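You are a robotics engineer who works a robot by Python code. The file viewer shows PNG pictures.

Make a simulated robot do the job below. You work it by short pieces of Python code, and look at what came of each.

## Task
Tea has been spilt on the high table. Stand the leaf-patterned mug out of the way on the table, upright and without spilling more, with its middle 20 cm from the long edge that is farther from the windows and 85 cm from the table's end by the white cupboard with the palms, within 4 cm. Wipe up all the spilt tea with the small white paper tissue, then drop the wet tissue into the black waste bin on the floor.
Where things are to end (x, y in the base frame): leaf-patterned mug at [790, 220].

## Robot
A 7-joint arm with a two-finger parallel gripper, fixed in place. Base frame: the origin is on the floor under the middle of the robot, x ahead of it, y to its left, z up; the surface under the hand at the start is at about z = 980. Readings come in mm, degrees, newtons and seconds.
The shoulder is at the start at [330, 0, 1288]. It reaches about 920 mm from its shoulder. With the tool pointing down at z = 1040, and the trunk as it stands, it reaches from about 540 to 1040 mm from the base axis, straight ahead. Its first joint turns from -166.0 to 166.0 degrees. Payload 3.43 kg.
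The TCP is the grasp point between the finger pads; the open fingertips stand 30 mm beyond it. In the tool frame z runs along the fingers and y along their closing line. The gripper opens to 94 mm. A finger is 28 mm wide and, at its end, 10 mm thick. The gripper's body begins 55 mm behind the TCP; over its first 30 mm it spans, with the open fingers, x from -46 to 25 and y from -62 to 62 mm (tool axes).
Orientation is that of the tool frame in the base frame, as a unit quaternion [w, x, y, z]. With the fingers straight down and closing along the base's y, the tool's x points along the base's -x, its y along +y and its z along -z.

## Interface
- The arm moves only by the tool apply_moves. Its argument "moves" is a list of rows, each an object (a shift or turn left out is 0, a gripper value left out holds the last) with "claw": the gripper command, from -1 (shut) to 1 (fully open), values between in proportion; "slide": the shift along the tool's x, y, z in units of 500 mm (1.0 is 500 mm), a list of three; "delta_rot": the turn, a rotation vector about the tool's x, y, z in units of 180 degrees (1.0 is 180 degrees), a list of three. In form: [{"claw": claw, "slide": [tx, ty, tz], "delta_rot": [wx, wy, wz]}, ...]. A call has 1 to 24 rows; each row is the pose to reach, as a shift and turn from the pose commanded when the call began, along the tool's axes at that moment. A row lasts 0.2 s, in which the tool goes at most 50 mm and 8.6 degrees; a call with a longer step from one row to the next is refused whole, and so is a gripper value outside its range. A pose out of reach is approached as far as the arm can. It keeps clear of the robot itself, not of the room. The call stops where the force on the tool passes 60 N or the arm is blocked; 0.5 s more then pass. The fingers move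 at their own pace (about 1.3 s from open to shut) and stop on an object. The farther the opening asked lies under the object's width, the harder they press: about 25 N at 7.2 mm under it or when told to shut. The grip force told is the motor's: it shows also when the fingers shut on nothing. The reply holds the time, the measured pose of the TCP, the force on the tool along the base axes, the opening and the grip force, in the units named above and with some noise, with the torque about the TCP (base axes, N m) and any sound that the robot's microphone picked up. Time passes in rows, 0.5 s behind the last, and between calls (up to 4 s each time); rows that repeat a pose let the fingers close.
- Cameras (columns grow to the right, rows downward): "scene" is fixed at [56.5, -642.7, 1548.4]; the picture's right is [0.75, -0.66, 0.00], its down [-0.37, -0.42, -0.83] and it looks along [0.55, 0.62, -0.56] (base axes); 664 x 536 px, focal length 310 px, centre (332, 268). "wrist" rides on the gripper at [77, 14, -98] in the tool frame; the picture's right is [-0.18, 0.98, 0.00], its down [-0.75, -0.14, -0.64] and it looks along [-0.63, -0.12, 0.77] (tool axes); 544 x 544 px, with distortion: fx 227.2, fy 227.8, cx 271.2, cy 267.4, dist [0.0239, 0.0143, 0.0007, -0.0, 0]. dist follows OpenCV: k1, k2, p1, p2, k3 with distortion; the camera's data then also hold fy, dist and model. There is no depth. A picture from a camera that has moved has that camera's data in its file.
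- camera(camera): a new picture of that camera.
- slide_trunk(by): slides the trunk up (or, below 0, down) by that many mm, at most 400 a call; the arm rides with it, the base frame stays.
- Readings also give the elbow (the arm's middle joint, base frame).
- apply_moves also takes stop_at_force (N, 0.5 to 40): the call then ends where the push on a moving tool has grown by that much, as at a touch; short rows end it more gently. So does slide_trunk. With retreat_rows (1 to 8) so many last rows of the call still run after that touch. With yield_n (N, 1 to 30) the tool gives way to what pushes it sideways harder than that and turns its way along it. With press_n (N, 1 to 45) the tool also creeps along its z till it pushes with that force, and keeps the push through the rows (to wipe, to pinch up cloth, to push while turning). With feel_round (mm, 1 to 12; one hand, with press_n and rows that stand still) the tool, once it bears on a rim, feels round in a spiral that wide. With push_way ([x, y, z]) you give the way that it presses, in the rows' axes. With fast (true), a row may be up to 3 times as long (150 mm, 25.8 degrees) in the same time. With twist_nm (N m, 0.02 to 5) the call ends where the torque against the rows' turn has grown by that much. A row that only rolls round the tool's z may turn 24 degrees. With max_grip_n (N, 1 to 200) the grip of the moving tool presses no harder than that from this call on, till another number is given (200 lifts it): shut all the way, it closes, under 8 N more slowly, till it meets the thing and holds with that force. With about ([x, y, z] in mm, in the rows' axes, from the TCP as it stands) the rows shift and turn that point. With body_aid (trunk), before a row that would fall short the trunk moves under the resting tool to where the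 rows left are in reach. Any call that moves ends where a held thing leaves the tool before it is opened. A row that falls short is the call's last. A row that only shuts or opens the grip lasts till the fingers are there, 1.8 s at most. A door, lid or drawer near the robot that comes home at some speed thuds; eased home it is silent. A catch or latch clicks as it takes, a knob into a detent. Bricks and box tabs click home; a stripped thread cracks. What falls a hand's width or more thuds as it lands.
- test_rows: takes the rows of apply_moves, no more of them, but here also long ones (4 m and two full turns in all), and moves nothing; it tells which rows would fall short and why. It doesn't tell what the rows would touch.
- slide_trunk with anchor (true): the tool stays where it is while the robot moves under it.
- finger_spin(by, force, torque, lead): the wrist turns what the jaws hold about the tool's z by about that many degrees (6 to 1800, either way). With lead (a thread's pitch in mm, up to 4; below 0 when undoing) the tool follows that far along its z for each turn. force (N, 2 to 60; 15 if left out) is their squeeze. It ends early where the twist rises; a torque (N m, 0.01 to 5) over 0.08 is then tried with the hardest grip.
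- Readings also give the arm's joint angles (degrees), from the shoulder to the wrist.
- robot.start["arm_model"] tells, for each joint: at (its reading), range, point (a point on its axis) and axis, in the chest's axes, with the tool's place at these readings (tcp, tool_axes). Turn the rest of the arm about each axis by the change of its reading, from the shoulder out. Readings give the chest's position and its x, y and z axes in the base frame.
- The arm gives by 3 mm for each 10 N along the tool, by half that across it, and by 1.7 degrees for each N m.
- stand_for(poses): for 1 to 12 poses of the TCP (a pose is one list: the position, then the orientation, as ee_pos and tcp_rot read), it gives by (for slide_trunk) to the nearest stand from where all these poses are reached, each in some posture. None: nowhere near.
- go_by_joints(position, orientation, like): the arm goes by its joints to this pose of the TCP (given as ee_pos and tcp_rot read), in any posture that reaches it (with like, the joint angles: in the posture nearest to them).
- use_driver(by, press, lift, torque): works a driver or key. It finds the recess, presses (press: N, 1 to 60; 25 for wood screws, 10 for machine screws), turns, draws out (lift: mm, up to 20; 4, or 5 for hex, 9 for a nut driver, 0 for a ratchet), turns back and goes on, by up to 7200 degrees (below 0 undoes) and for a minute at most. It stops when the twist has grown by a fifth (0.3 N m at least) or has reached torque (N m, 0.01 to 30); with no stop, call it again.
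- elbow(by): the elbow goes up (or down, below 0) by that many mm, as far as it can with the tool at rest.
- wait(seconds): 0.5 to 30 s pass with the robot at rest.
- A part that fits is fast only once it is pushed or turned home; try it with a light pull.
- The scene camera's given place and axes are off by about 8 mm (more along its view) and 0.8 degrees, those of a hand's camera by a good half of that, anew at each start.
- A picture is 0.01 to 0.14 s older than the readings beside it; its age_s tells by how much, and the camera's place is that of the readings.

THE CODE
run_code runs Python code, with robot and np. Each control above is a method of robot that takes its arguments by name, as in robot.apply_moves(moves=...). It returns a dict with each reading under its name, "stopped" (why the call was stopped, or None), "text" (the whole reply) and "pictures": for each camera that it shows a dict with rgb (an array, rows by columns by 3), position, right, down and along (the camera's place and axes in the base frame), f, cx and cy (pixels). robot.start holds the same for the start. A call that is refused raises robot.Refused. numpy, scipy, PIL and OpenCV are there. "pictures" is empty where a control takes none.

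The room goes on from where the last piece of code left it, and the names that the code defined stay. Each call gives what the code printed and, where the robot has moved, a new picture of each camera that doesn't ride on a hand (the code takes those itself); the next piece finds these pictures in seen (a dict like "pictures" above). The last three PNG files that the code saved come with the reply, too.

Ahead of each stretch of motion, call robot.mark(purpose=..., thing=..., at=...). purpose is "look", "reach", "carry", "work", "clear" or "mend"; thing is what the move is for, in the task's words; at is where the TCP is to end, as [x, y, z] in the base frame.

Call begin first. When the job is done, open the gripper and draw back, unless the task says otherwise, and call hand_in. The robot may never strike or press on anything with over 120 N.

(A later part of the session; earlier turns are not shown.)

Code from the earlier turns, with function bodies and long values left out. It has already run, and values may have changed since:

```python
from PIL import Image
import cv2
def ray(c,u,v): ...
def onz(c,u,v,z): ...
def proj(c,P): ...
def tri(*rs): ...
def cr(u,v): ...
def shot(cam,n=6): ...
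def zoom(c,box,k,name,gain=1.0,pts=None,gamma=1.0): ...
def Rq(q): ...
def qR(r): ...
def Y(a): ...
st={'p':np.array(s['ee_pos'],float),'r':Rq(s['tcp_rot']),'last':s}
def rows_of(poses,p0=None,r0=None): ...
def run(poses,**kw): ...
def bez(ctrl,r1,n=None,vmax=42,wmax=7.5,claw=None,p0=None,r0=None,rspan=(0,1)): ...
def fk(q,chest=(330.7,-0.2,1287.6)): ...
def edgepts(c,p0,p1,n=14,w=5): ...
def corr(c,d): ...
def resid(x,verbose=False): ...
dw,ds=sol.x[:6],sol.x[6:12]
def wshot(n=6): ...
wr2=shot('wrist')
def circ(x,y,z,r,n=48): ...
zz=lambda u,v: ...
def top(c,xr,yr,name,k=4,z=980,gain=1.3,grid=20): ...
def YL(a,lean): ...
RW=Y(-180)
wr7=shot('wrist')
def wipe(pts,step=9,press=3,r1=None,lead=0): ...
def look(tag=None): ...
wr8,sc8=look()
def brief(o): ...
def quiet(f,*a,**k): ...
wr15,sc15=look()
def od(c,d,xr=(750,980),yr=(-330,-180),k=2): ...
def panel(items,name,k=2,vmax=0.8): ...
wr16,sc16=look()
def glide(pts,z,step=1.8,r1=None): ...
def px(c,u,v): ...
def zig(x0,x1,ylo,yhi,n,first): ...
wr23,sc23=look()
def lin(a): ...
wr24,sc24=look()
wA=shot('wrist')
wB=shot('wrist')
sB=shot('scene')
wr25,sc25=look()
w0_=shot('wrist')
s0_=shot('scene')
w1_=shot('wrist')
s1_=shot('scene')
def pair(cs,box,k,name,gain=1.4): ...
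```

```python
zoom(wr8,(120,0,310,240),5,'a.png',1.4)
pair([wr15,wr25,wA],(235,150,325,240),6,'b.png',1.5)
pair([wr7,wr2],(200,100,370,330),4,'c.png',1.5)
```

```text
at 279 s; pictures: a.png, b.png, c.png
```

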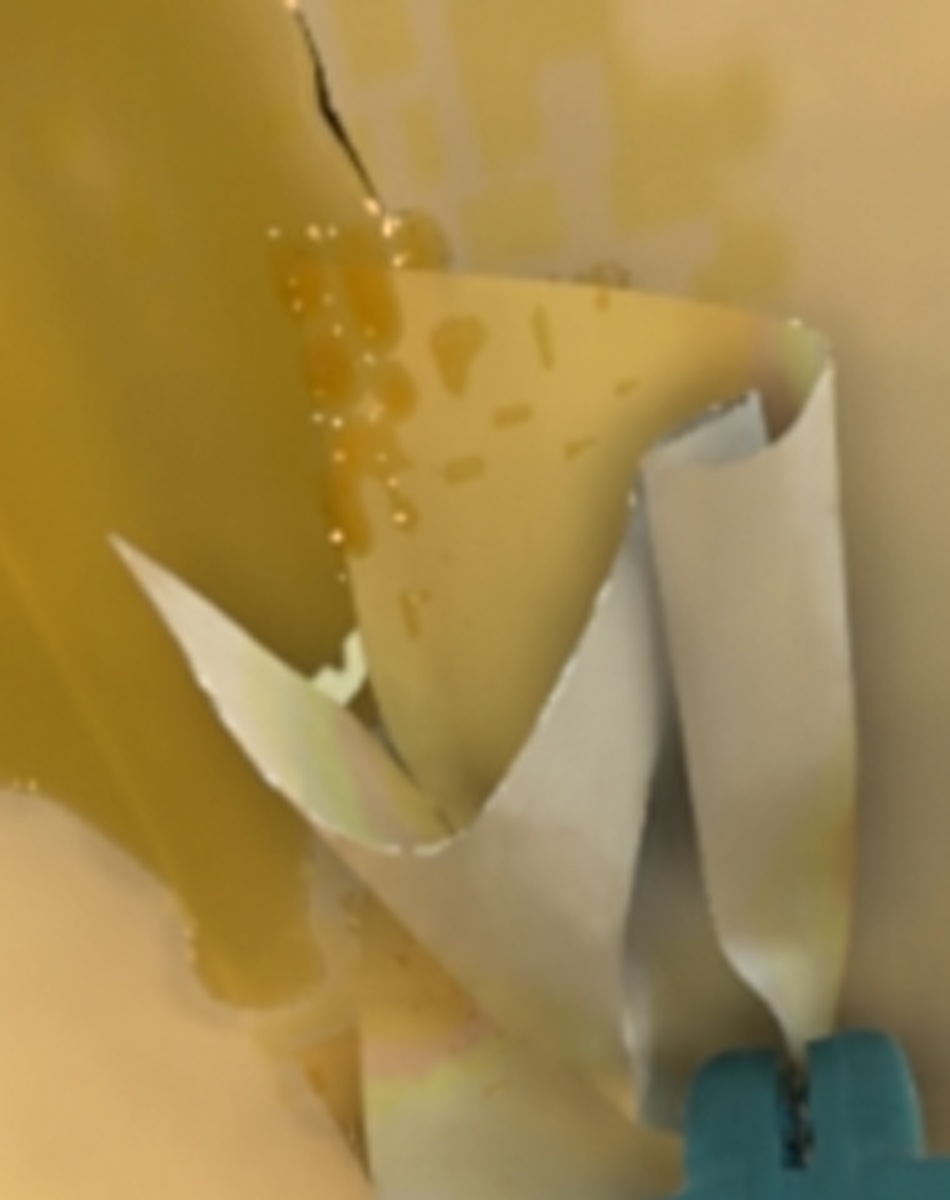

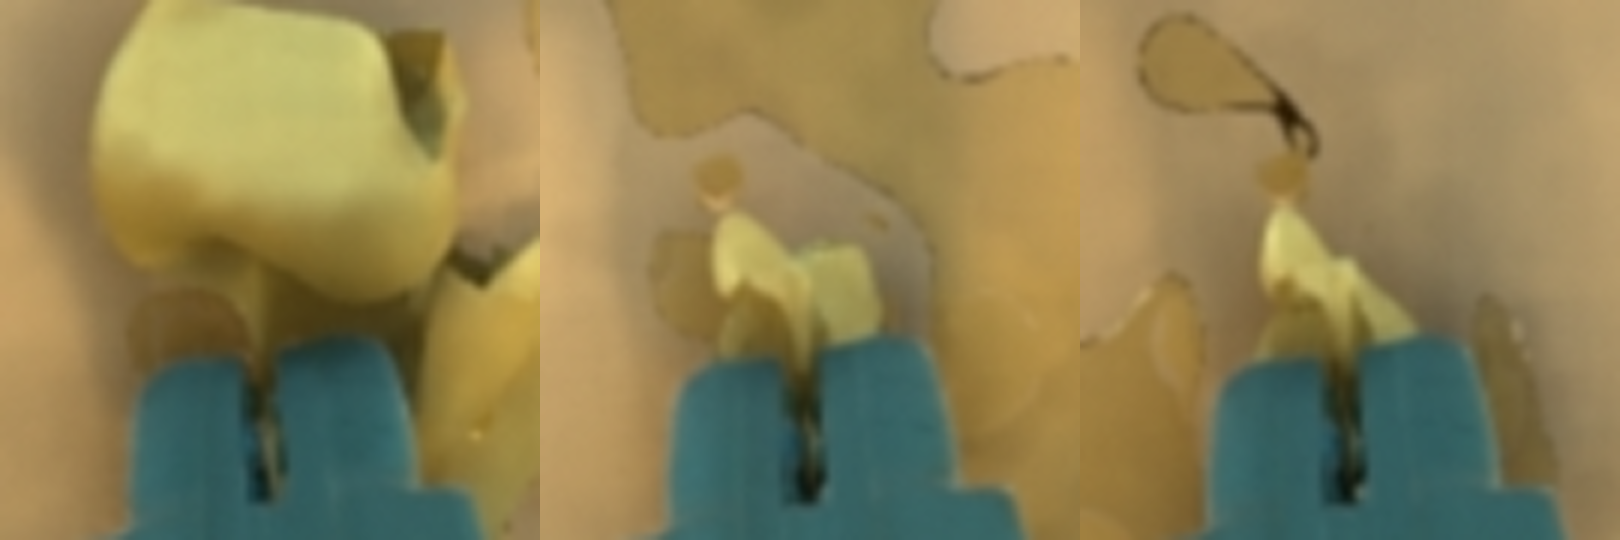

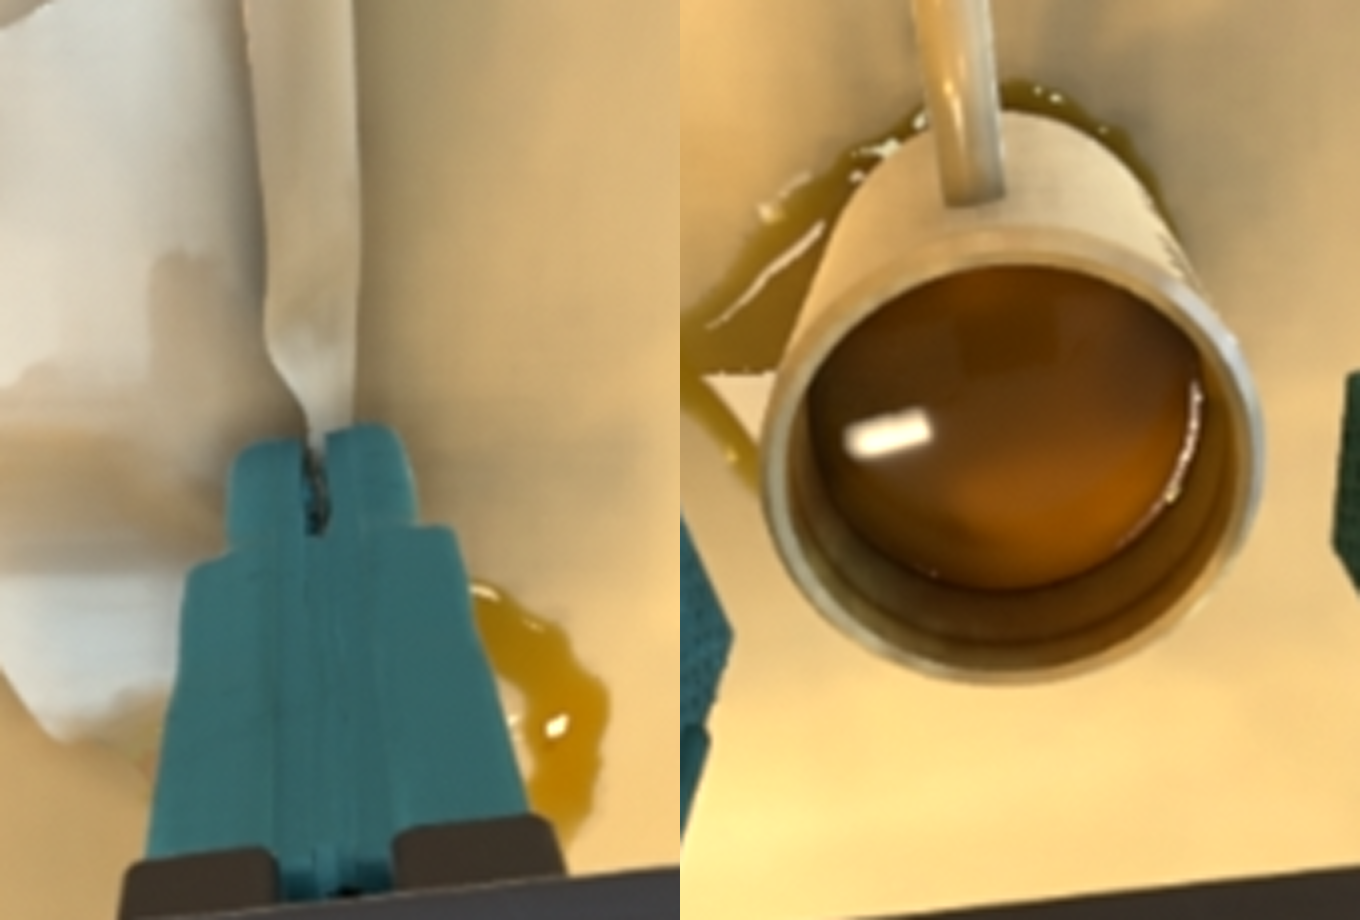

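```python
robot.mark(purpose='work',thing='spilt tea',at=[835,-280,1050])
p=st['p'].copy()
o=quiet(run,[(p+[0,0,dz],st['r'],-1) for dz in (3,6,8,10,13,17,23,32)]+[(p+[-4,-10,41],RW,-1),(p+[-10,-24,45],RW,-1),(p+[-13,-31,45],RW,-1)])
wr26,sc26=look()
panel([(c,dw) for c in (wr16,wr24,wr25,w1_,wr26)],'b.png',vmax=0.9)
```

```text
{'clock': 281.8, 'ee_pos': [834.7, -279.4, 1046.7], 'wrist_force': [0.4, 0.6, 0.2], 'grip_width': 2.1, 'stopped': None, 'elbow': [524.6, -312.0, 1352.7], 'joint angles': [63.6, 102.6, -116.5, 71.4, -68.7, 70.4, 1.0]}
at 282 s; pictures: scene, a.png, c.png, b.png
```

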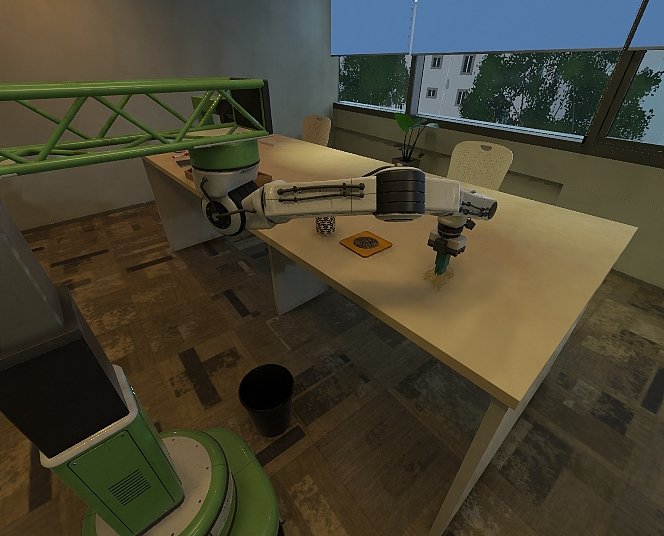

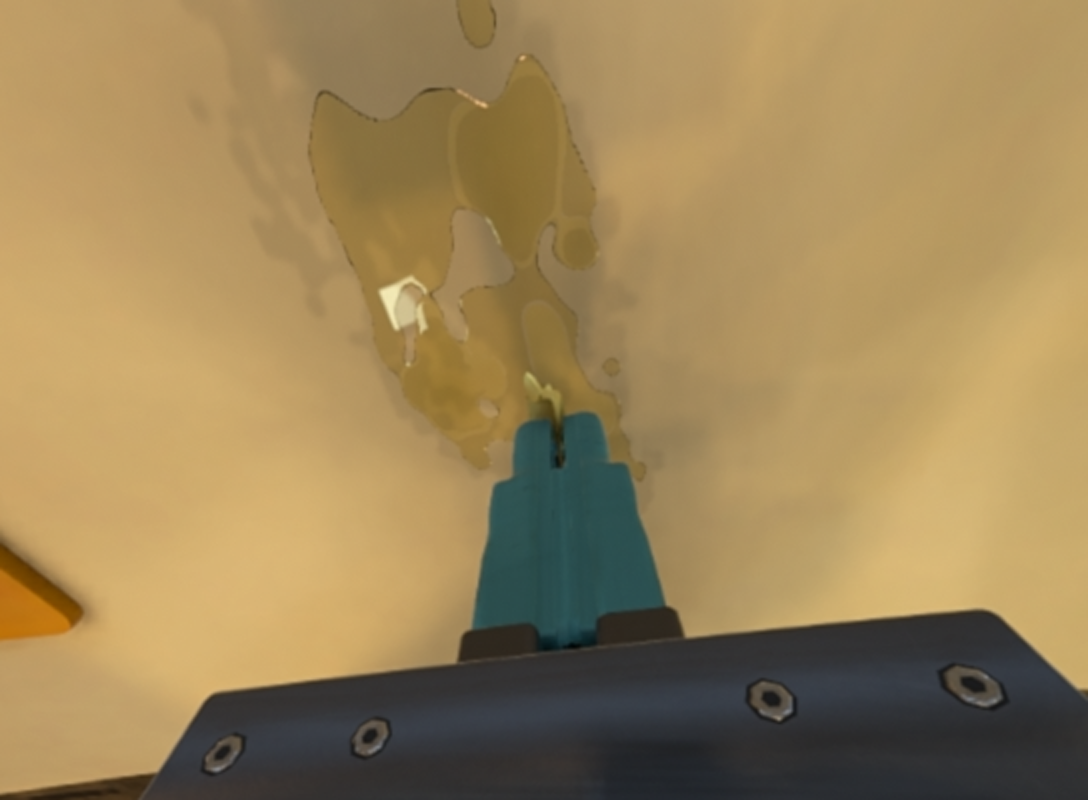

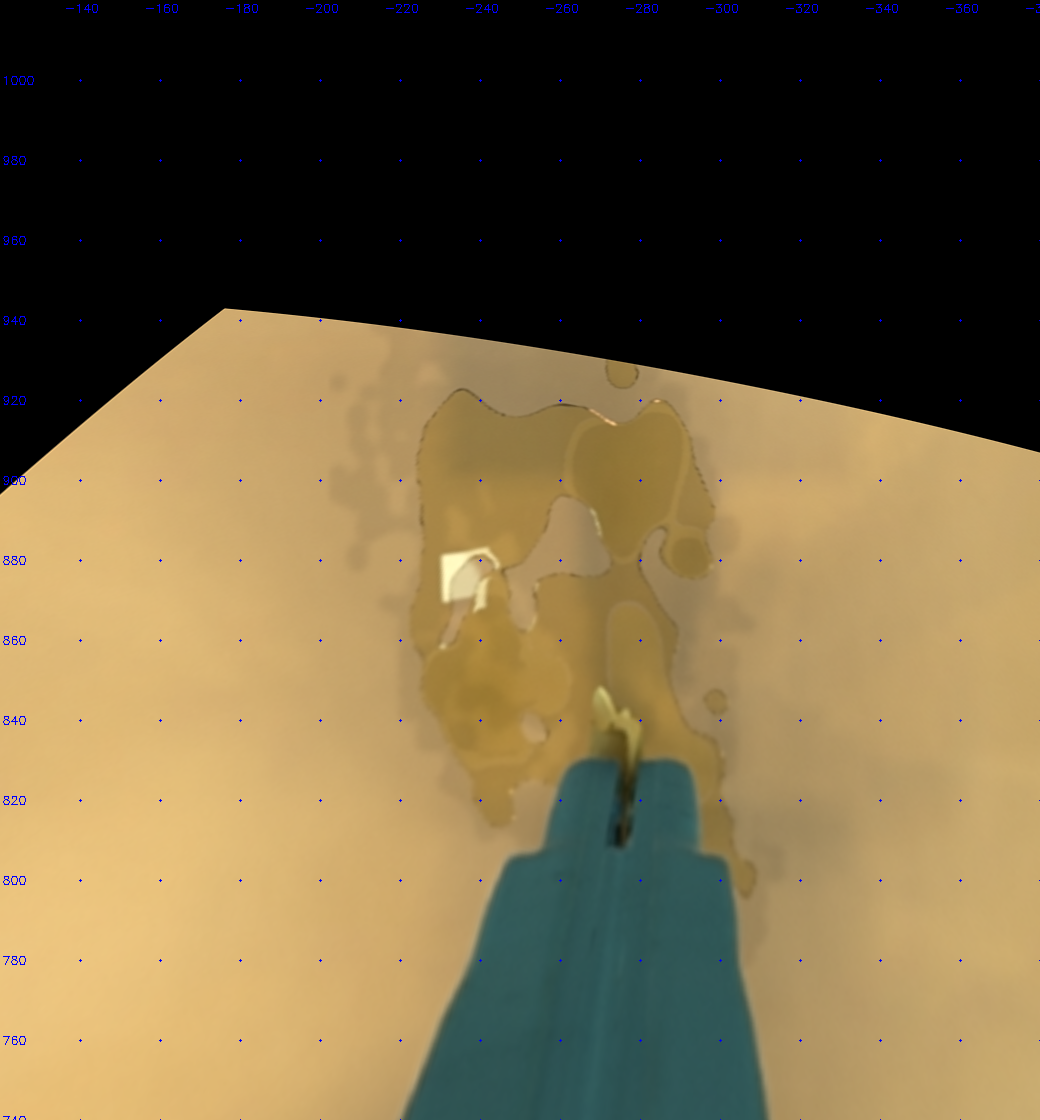

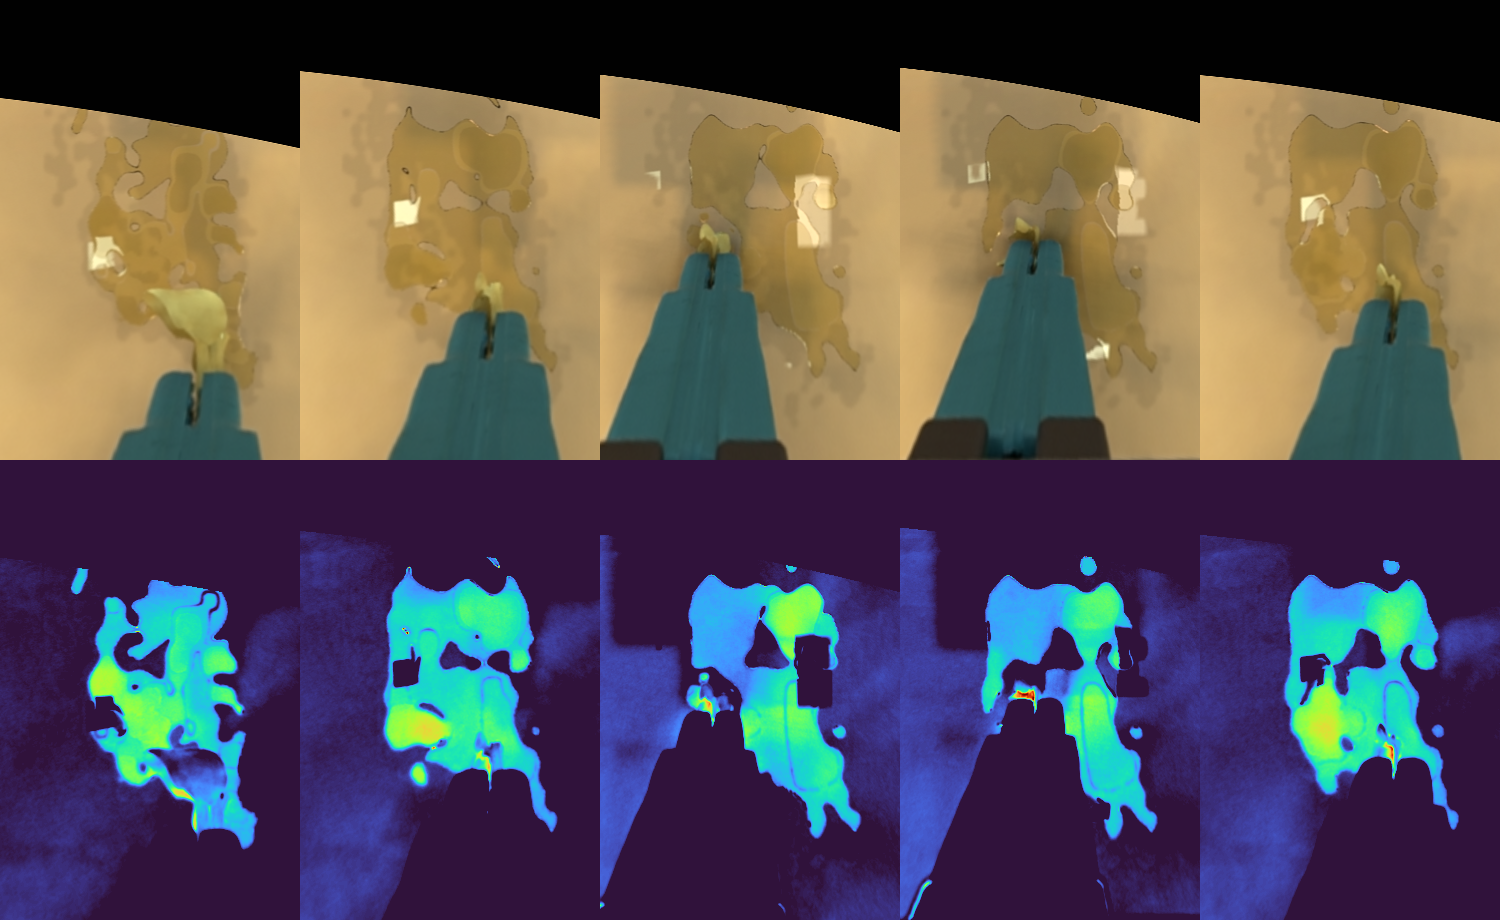

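```python
robot.mark(purpose='mend',thing='small white paper tissue',at=[850,-262,1012])
o=quiet(run,bez([[849,-263,1040],[850,-262,1014.5]],RW,vmax=14,claw=-1))
o=quiet(run,[(st['p'],RW,-1)]*4+[(st['p'],RW,0.1)]*2,press_n=2)
wr27,sc27=look()
zoom(sc27,(410,245,465,300),18,'b.png',1.6);
```

```text
{'clock': 283.0, 'ee_pos': [851.4, -262.6, 1015.1], 'wrist_force': [0.3, -0.2, 0.5], 'grip_width': 2.1, 'stopped': None, 'elbow': [538.7, -303.3, 1330.7], 'joint angles': [60.5, 99.5, -117.8, 69.4, -70.4, 67.8, 2.8]}
{'clock': 286.0, 'ee_pos': [850.4, -262.3, 1013.0], 'wrist_force': [-0.8, 0.3, 0.0], 'grip_width': 51.8, 'stopped': None, 'elbow': [541.0, -302.2, 1329.7], 'joint angles': [60.5, 99.3, -117.9, 69.4, -70.5, 67.7, 2.8]}
at 286 s; pictures: scene, a.png, c.png, b.png
```

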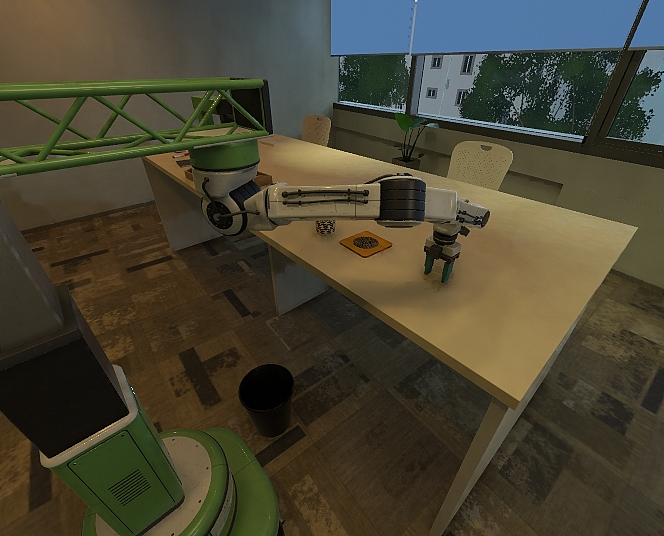

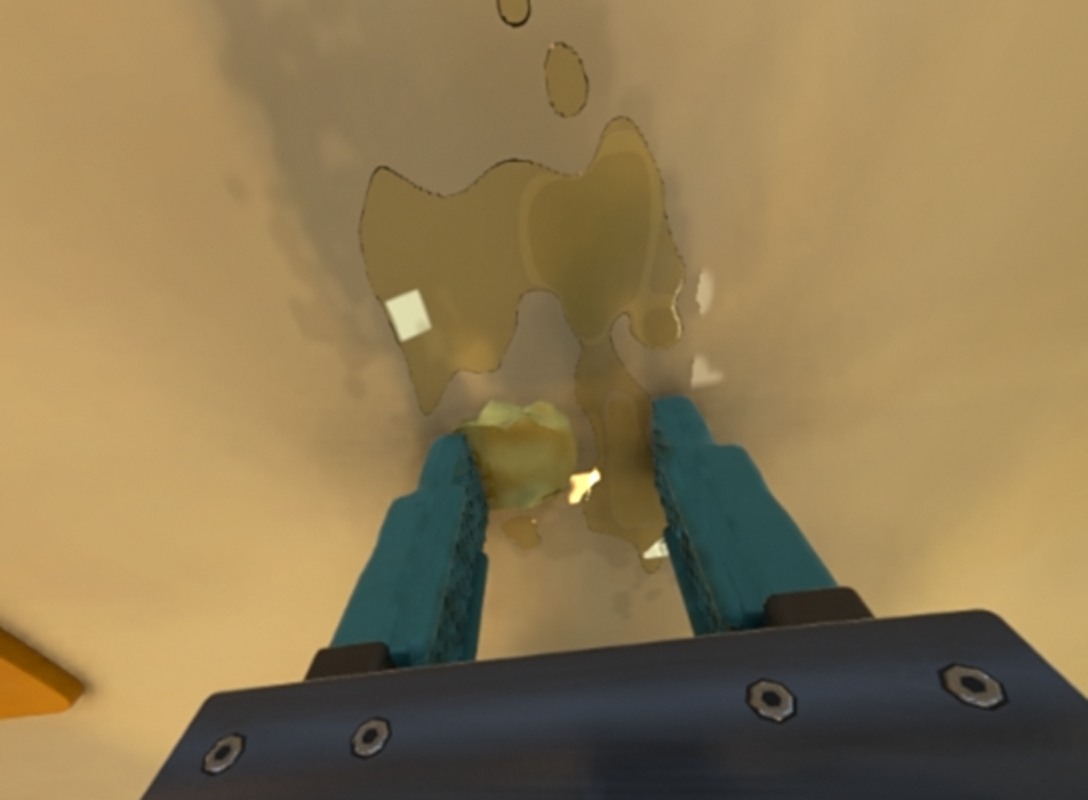

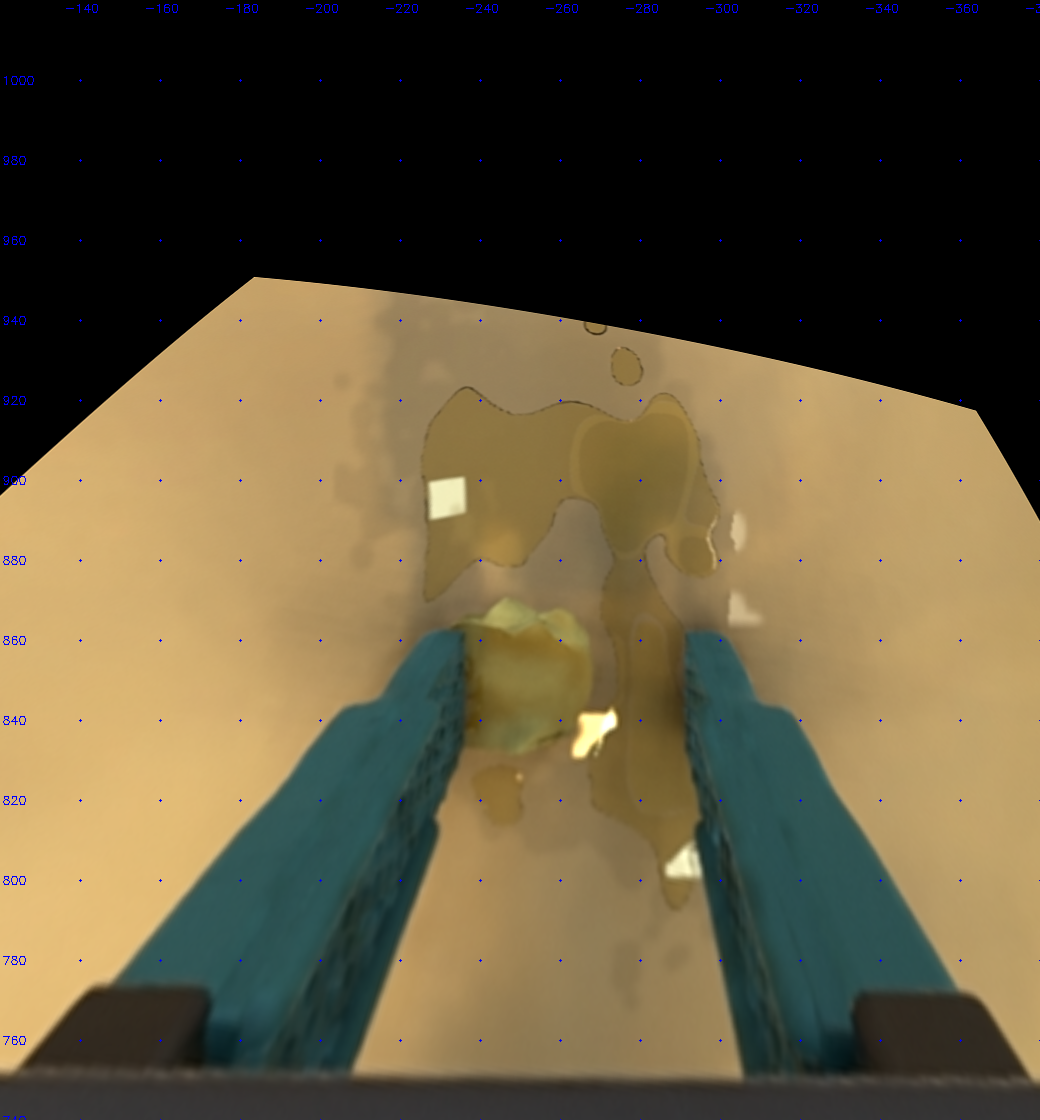

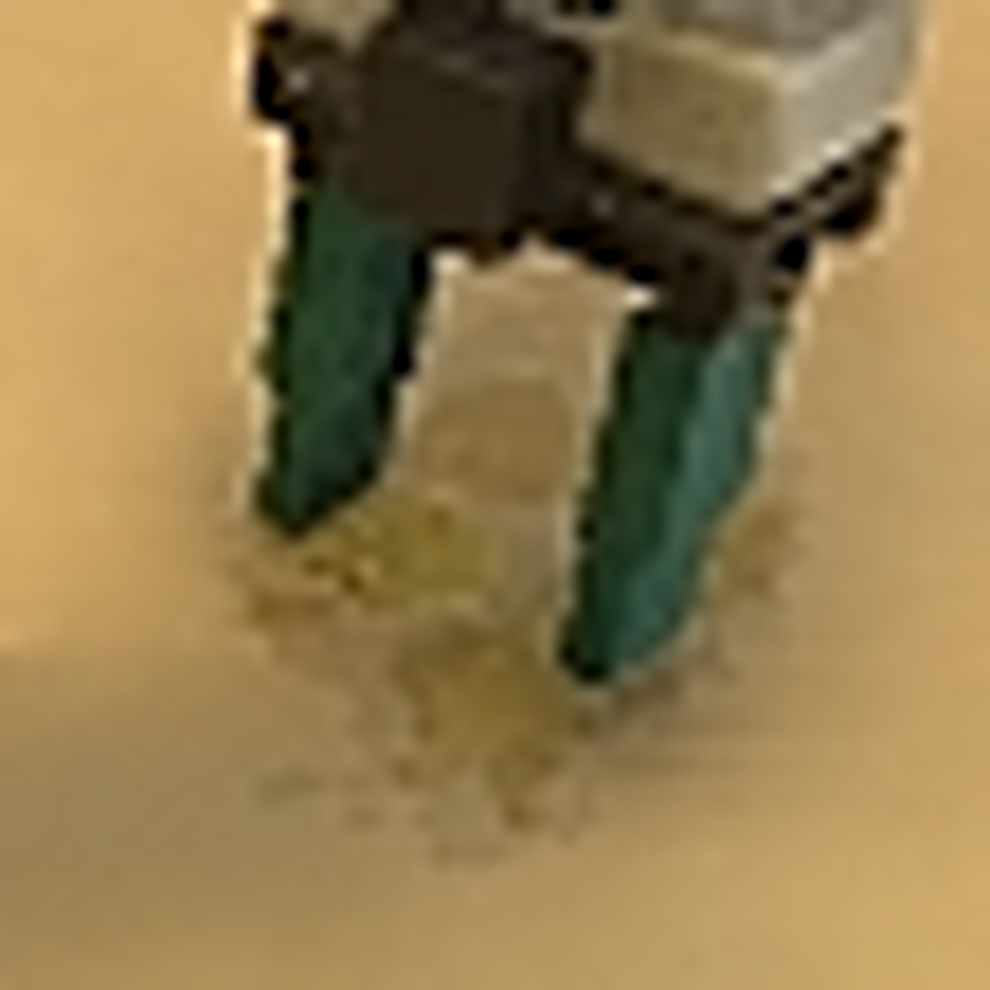

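```python
robot.mark(purpose='work',thing='spilt tea',at=[848,-284,1011])
o=quiet(robot.wait,seconds=6); wC=shot('wrist')
p=st['p'].copy()
o=quiet(run,[(p,RW,0.1)]*3+[(p+[-2*i/14,-22*i/14,0],RW,-0.15) for i in range(1,15)],press_n=1)
wr28,sc28=look()
pair([wr27,wC,wr28],(190,130,350,300),3,'b.png',1.4)
```

```text
{'clock': 292.0, 'ee_pos': [850.4, -262.4, 1012.9], 'wrist_force': [0.7, 0.2, 0.1], 'grip_width': 51.8, 'stopped': None, 'elbow': [541.0, -302.2, 1329.7], 'joint angles': [60.5, 99.3, -117.9, 69.4, -70.5, 67.7, 2.8]}
{'clock': 295.7, 'ee_pos': [848.4, -285.2, 1012.0], 'wrist_force': [0.5, 1.5, 1.5], 'grip_width': 40.0, 'stopped': None, 'elbow': [535.3, -311.9, 1325.7], 'joint angles': [61.4, 98.3, -117.8, 66.2, -69.7, 68.8, -1.2]}
at 296 s; pictures: scene, a.png, c.png, b.png
```

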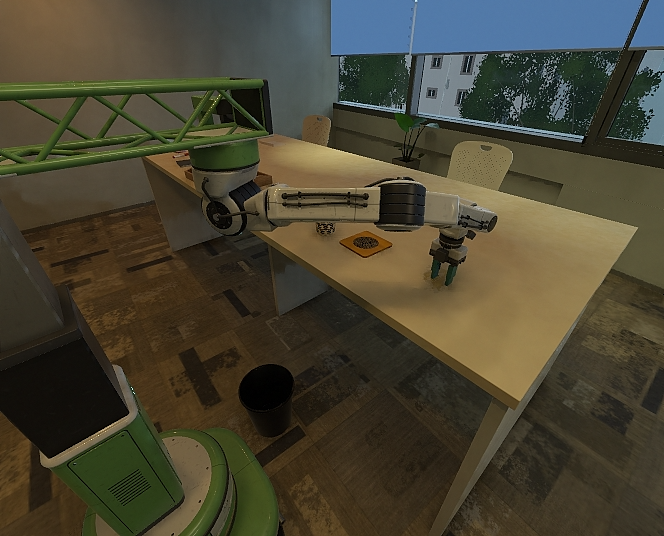

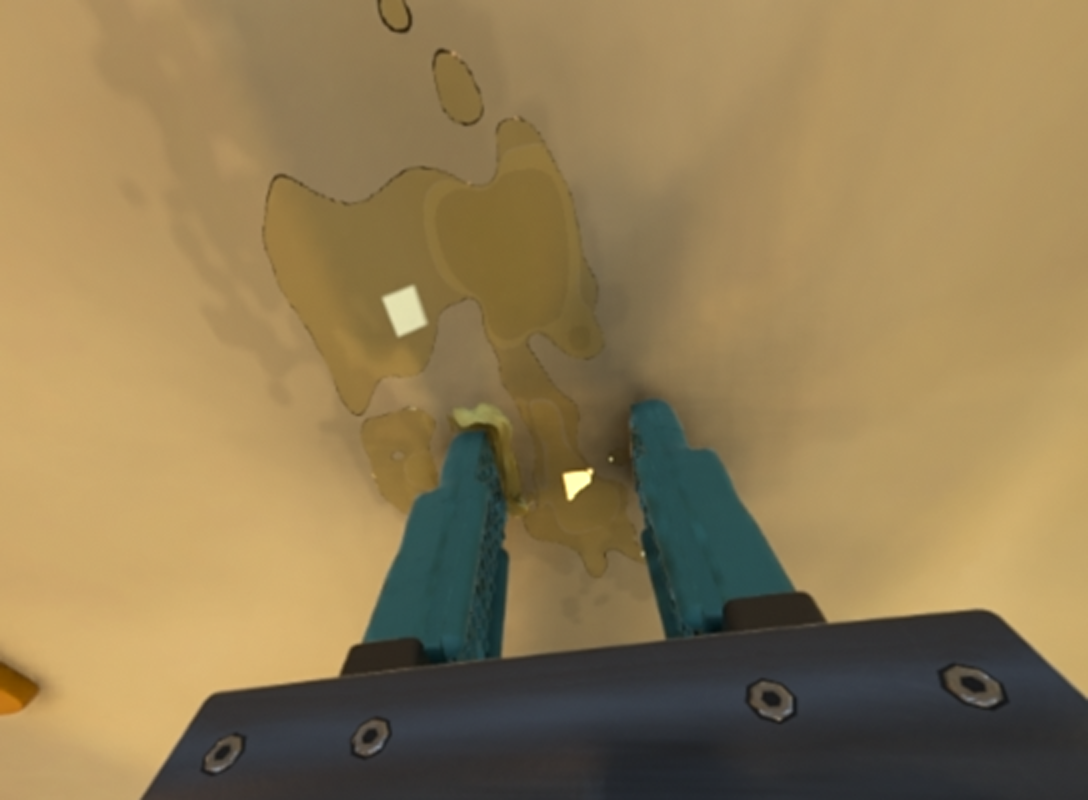

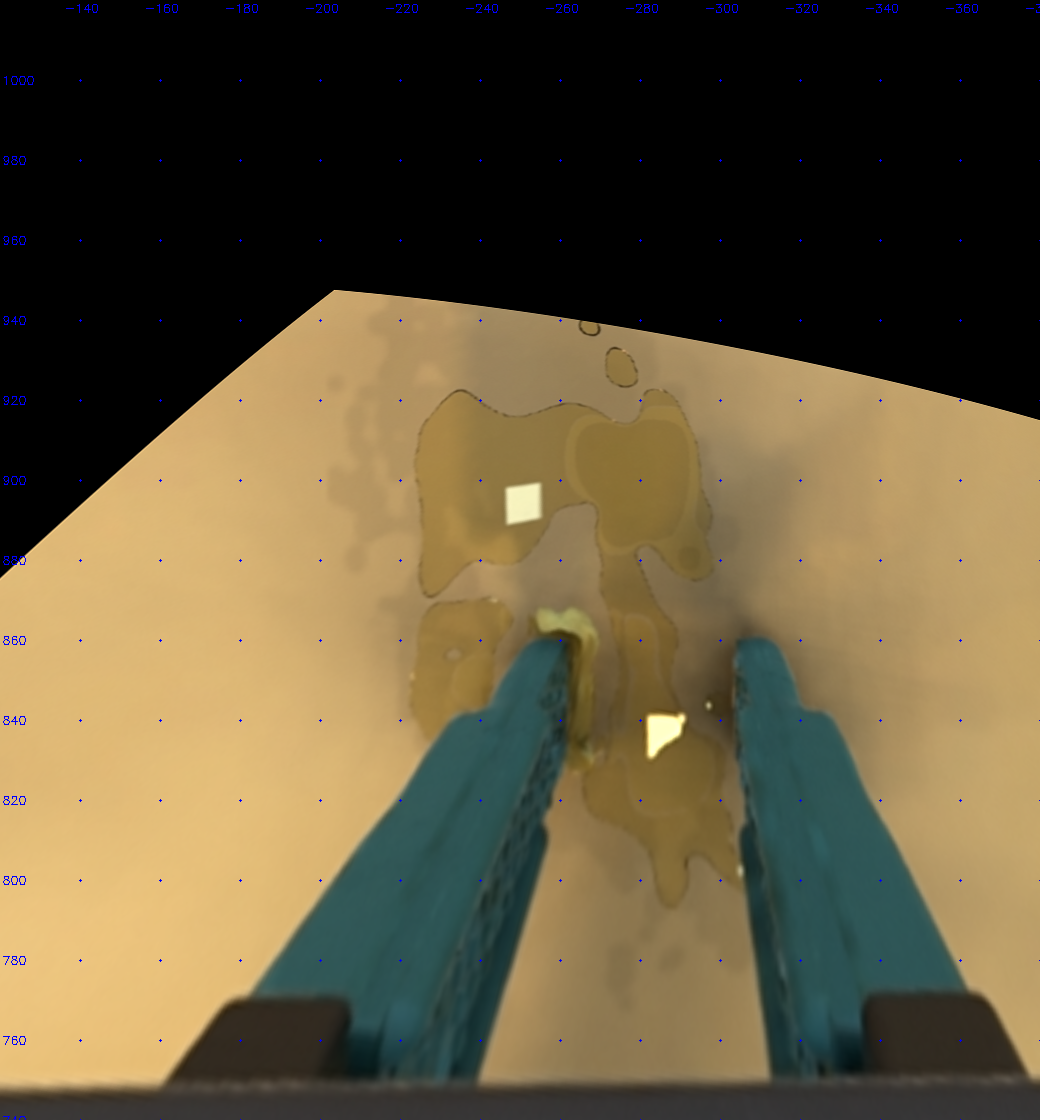

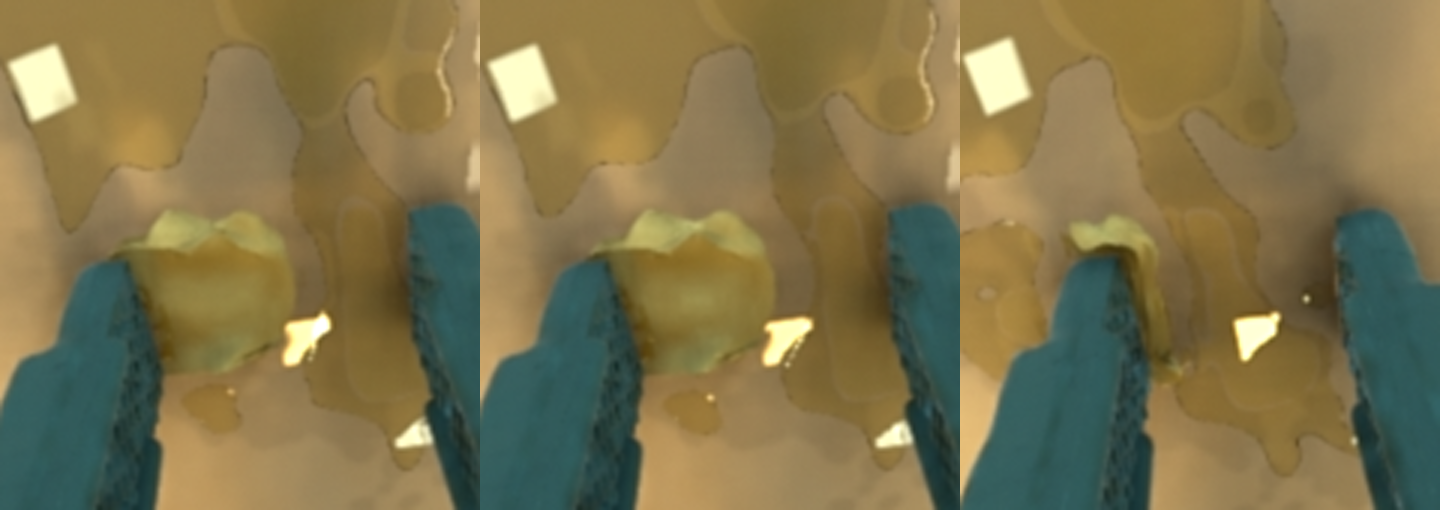

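```python
robot.mark(purpose='mend',thing='small white paper tissue',at=[848,-261,1011])
o=quiet(run,bez([[848,-285,1030],[848,-261,1032],[848,-261,1022]],RW,vmax=10,claw=-0.15))
wr29,sc29=look()
zoom(sc29,(410,245,465,300),18,'b.png',1.6);
```

```text
{'clock': 297.3, 'ee_pos': [847.7, -259.9, 1022.4], 'wrist_force': [-0.3, -0.2, 0.2], 'grip_width': 39.9, 'stopped': None, 'elbow': [537.7, -304.7, 1335.8], 'joint angles': [61.0, 100.0, -117.4, 70.4, -70.3, 68.2, 3.2]}
at 297 s; pictures: scene, a.png, c.png, b.png
```

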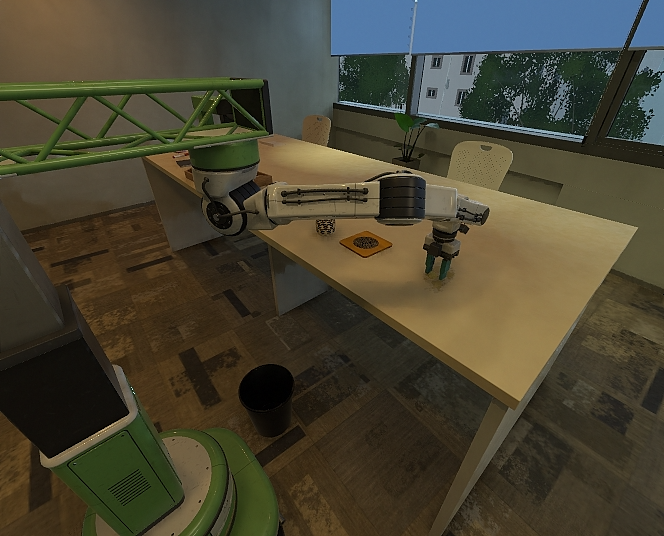

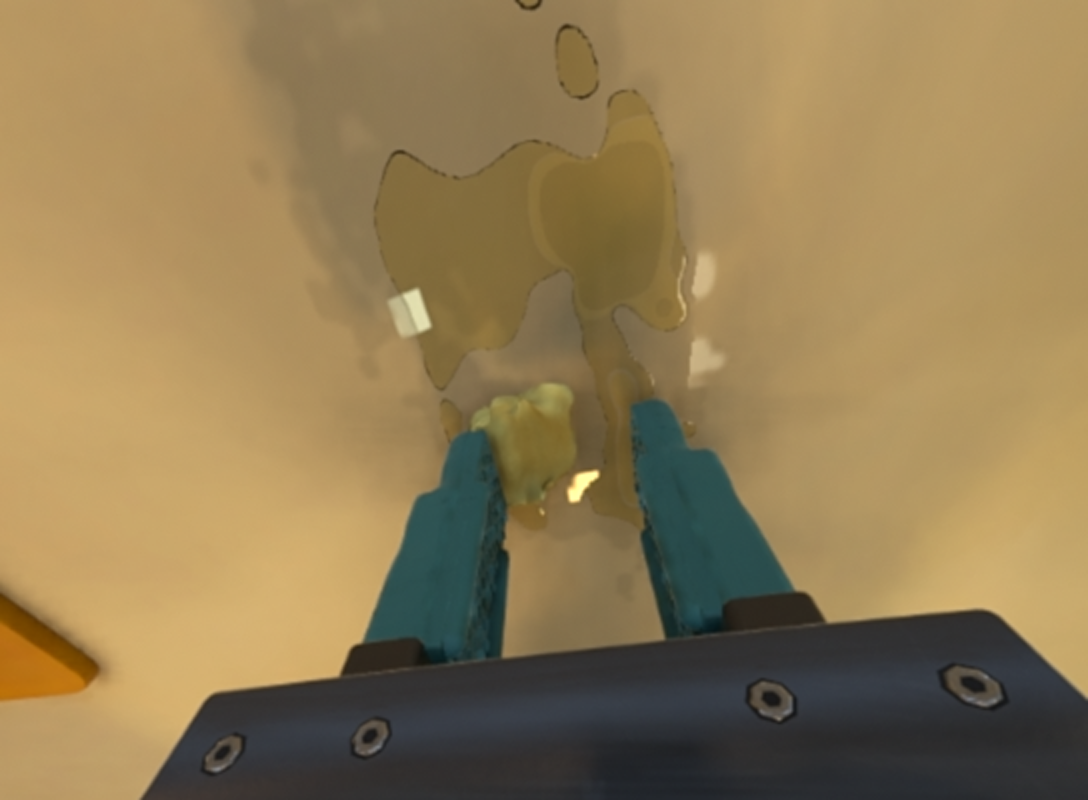

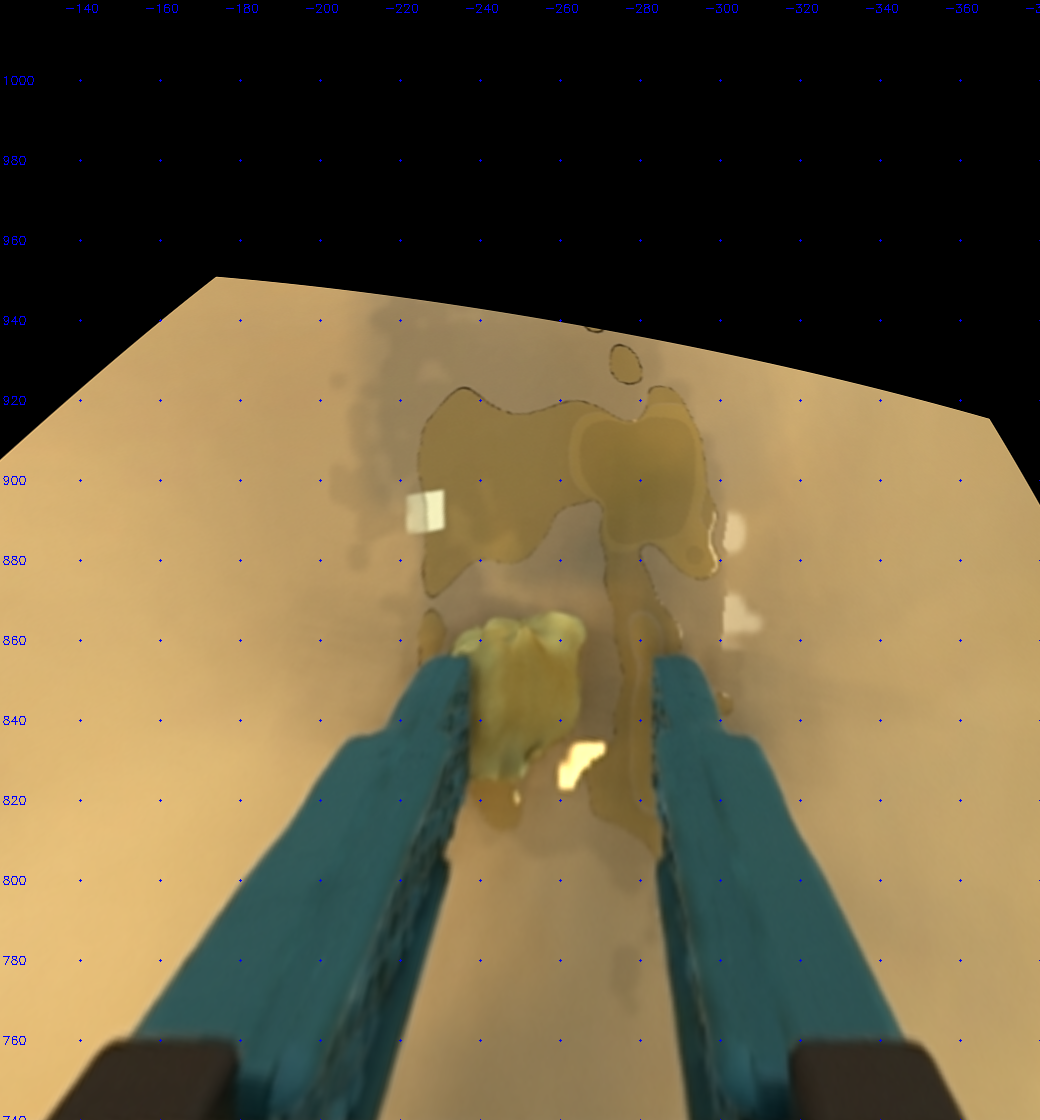

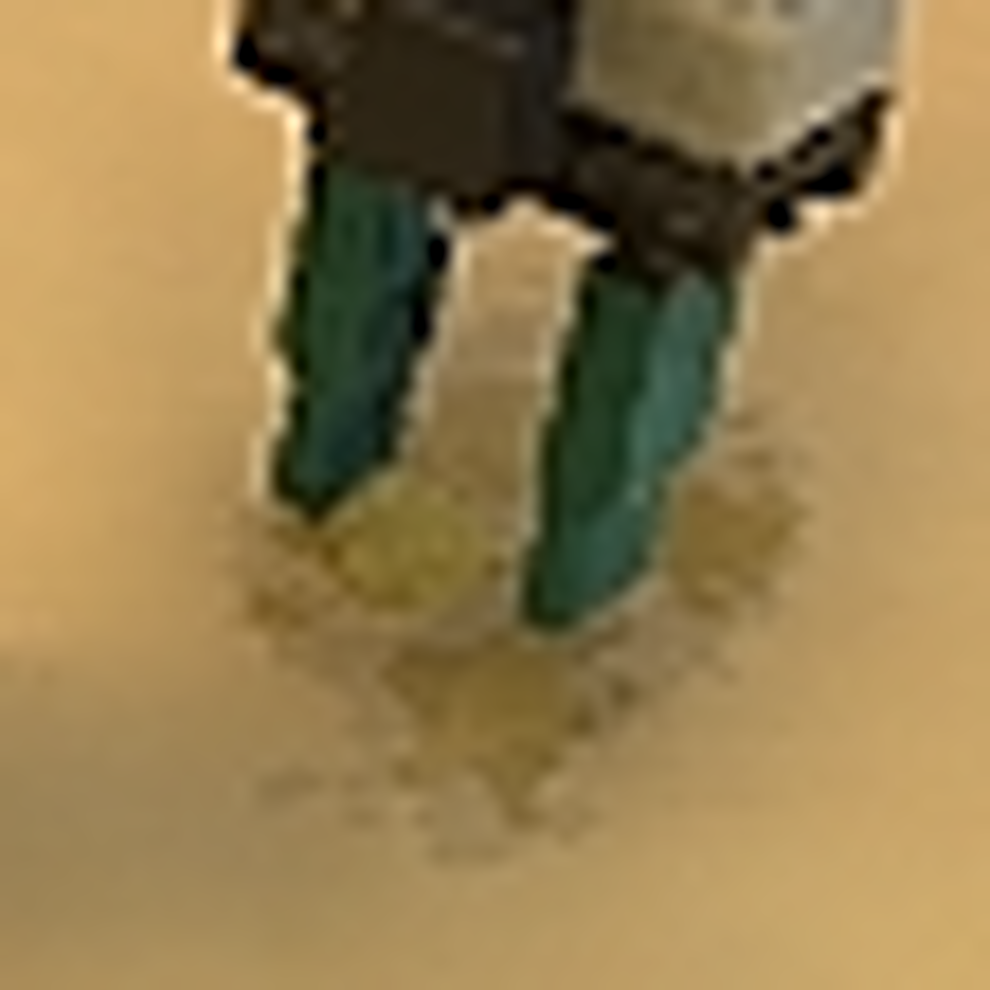

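```python
wD=shot('wrist',12); sD=shot('scene',16)
zoom(wD,(200,175,310,290),9,'a.png',1.7)
zoom(sD,(420,258,450,288),32,'b.png',1.7,pts=proj(corr(sD,ds),[[834,-239,992.4],[862,-239,992.4],[834,-239,980],[862,-239,980],[834,-281,992.4],[862,-281,992.4],[835,-262,980],[864,-264,980]]))
pair([sc16,sc24,sc26],(428,250,456,290),18,'c.png',1.7)
```

```text
at 297 s; pictures: a.png, b.png, c.png
```

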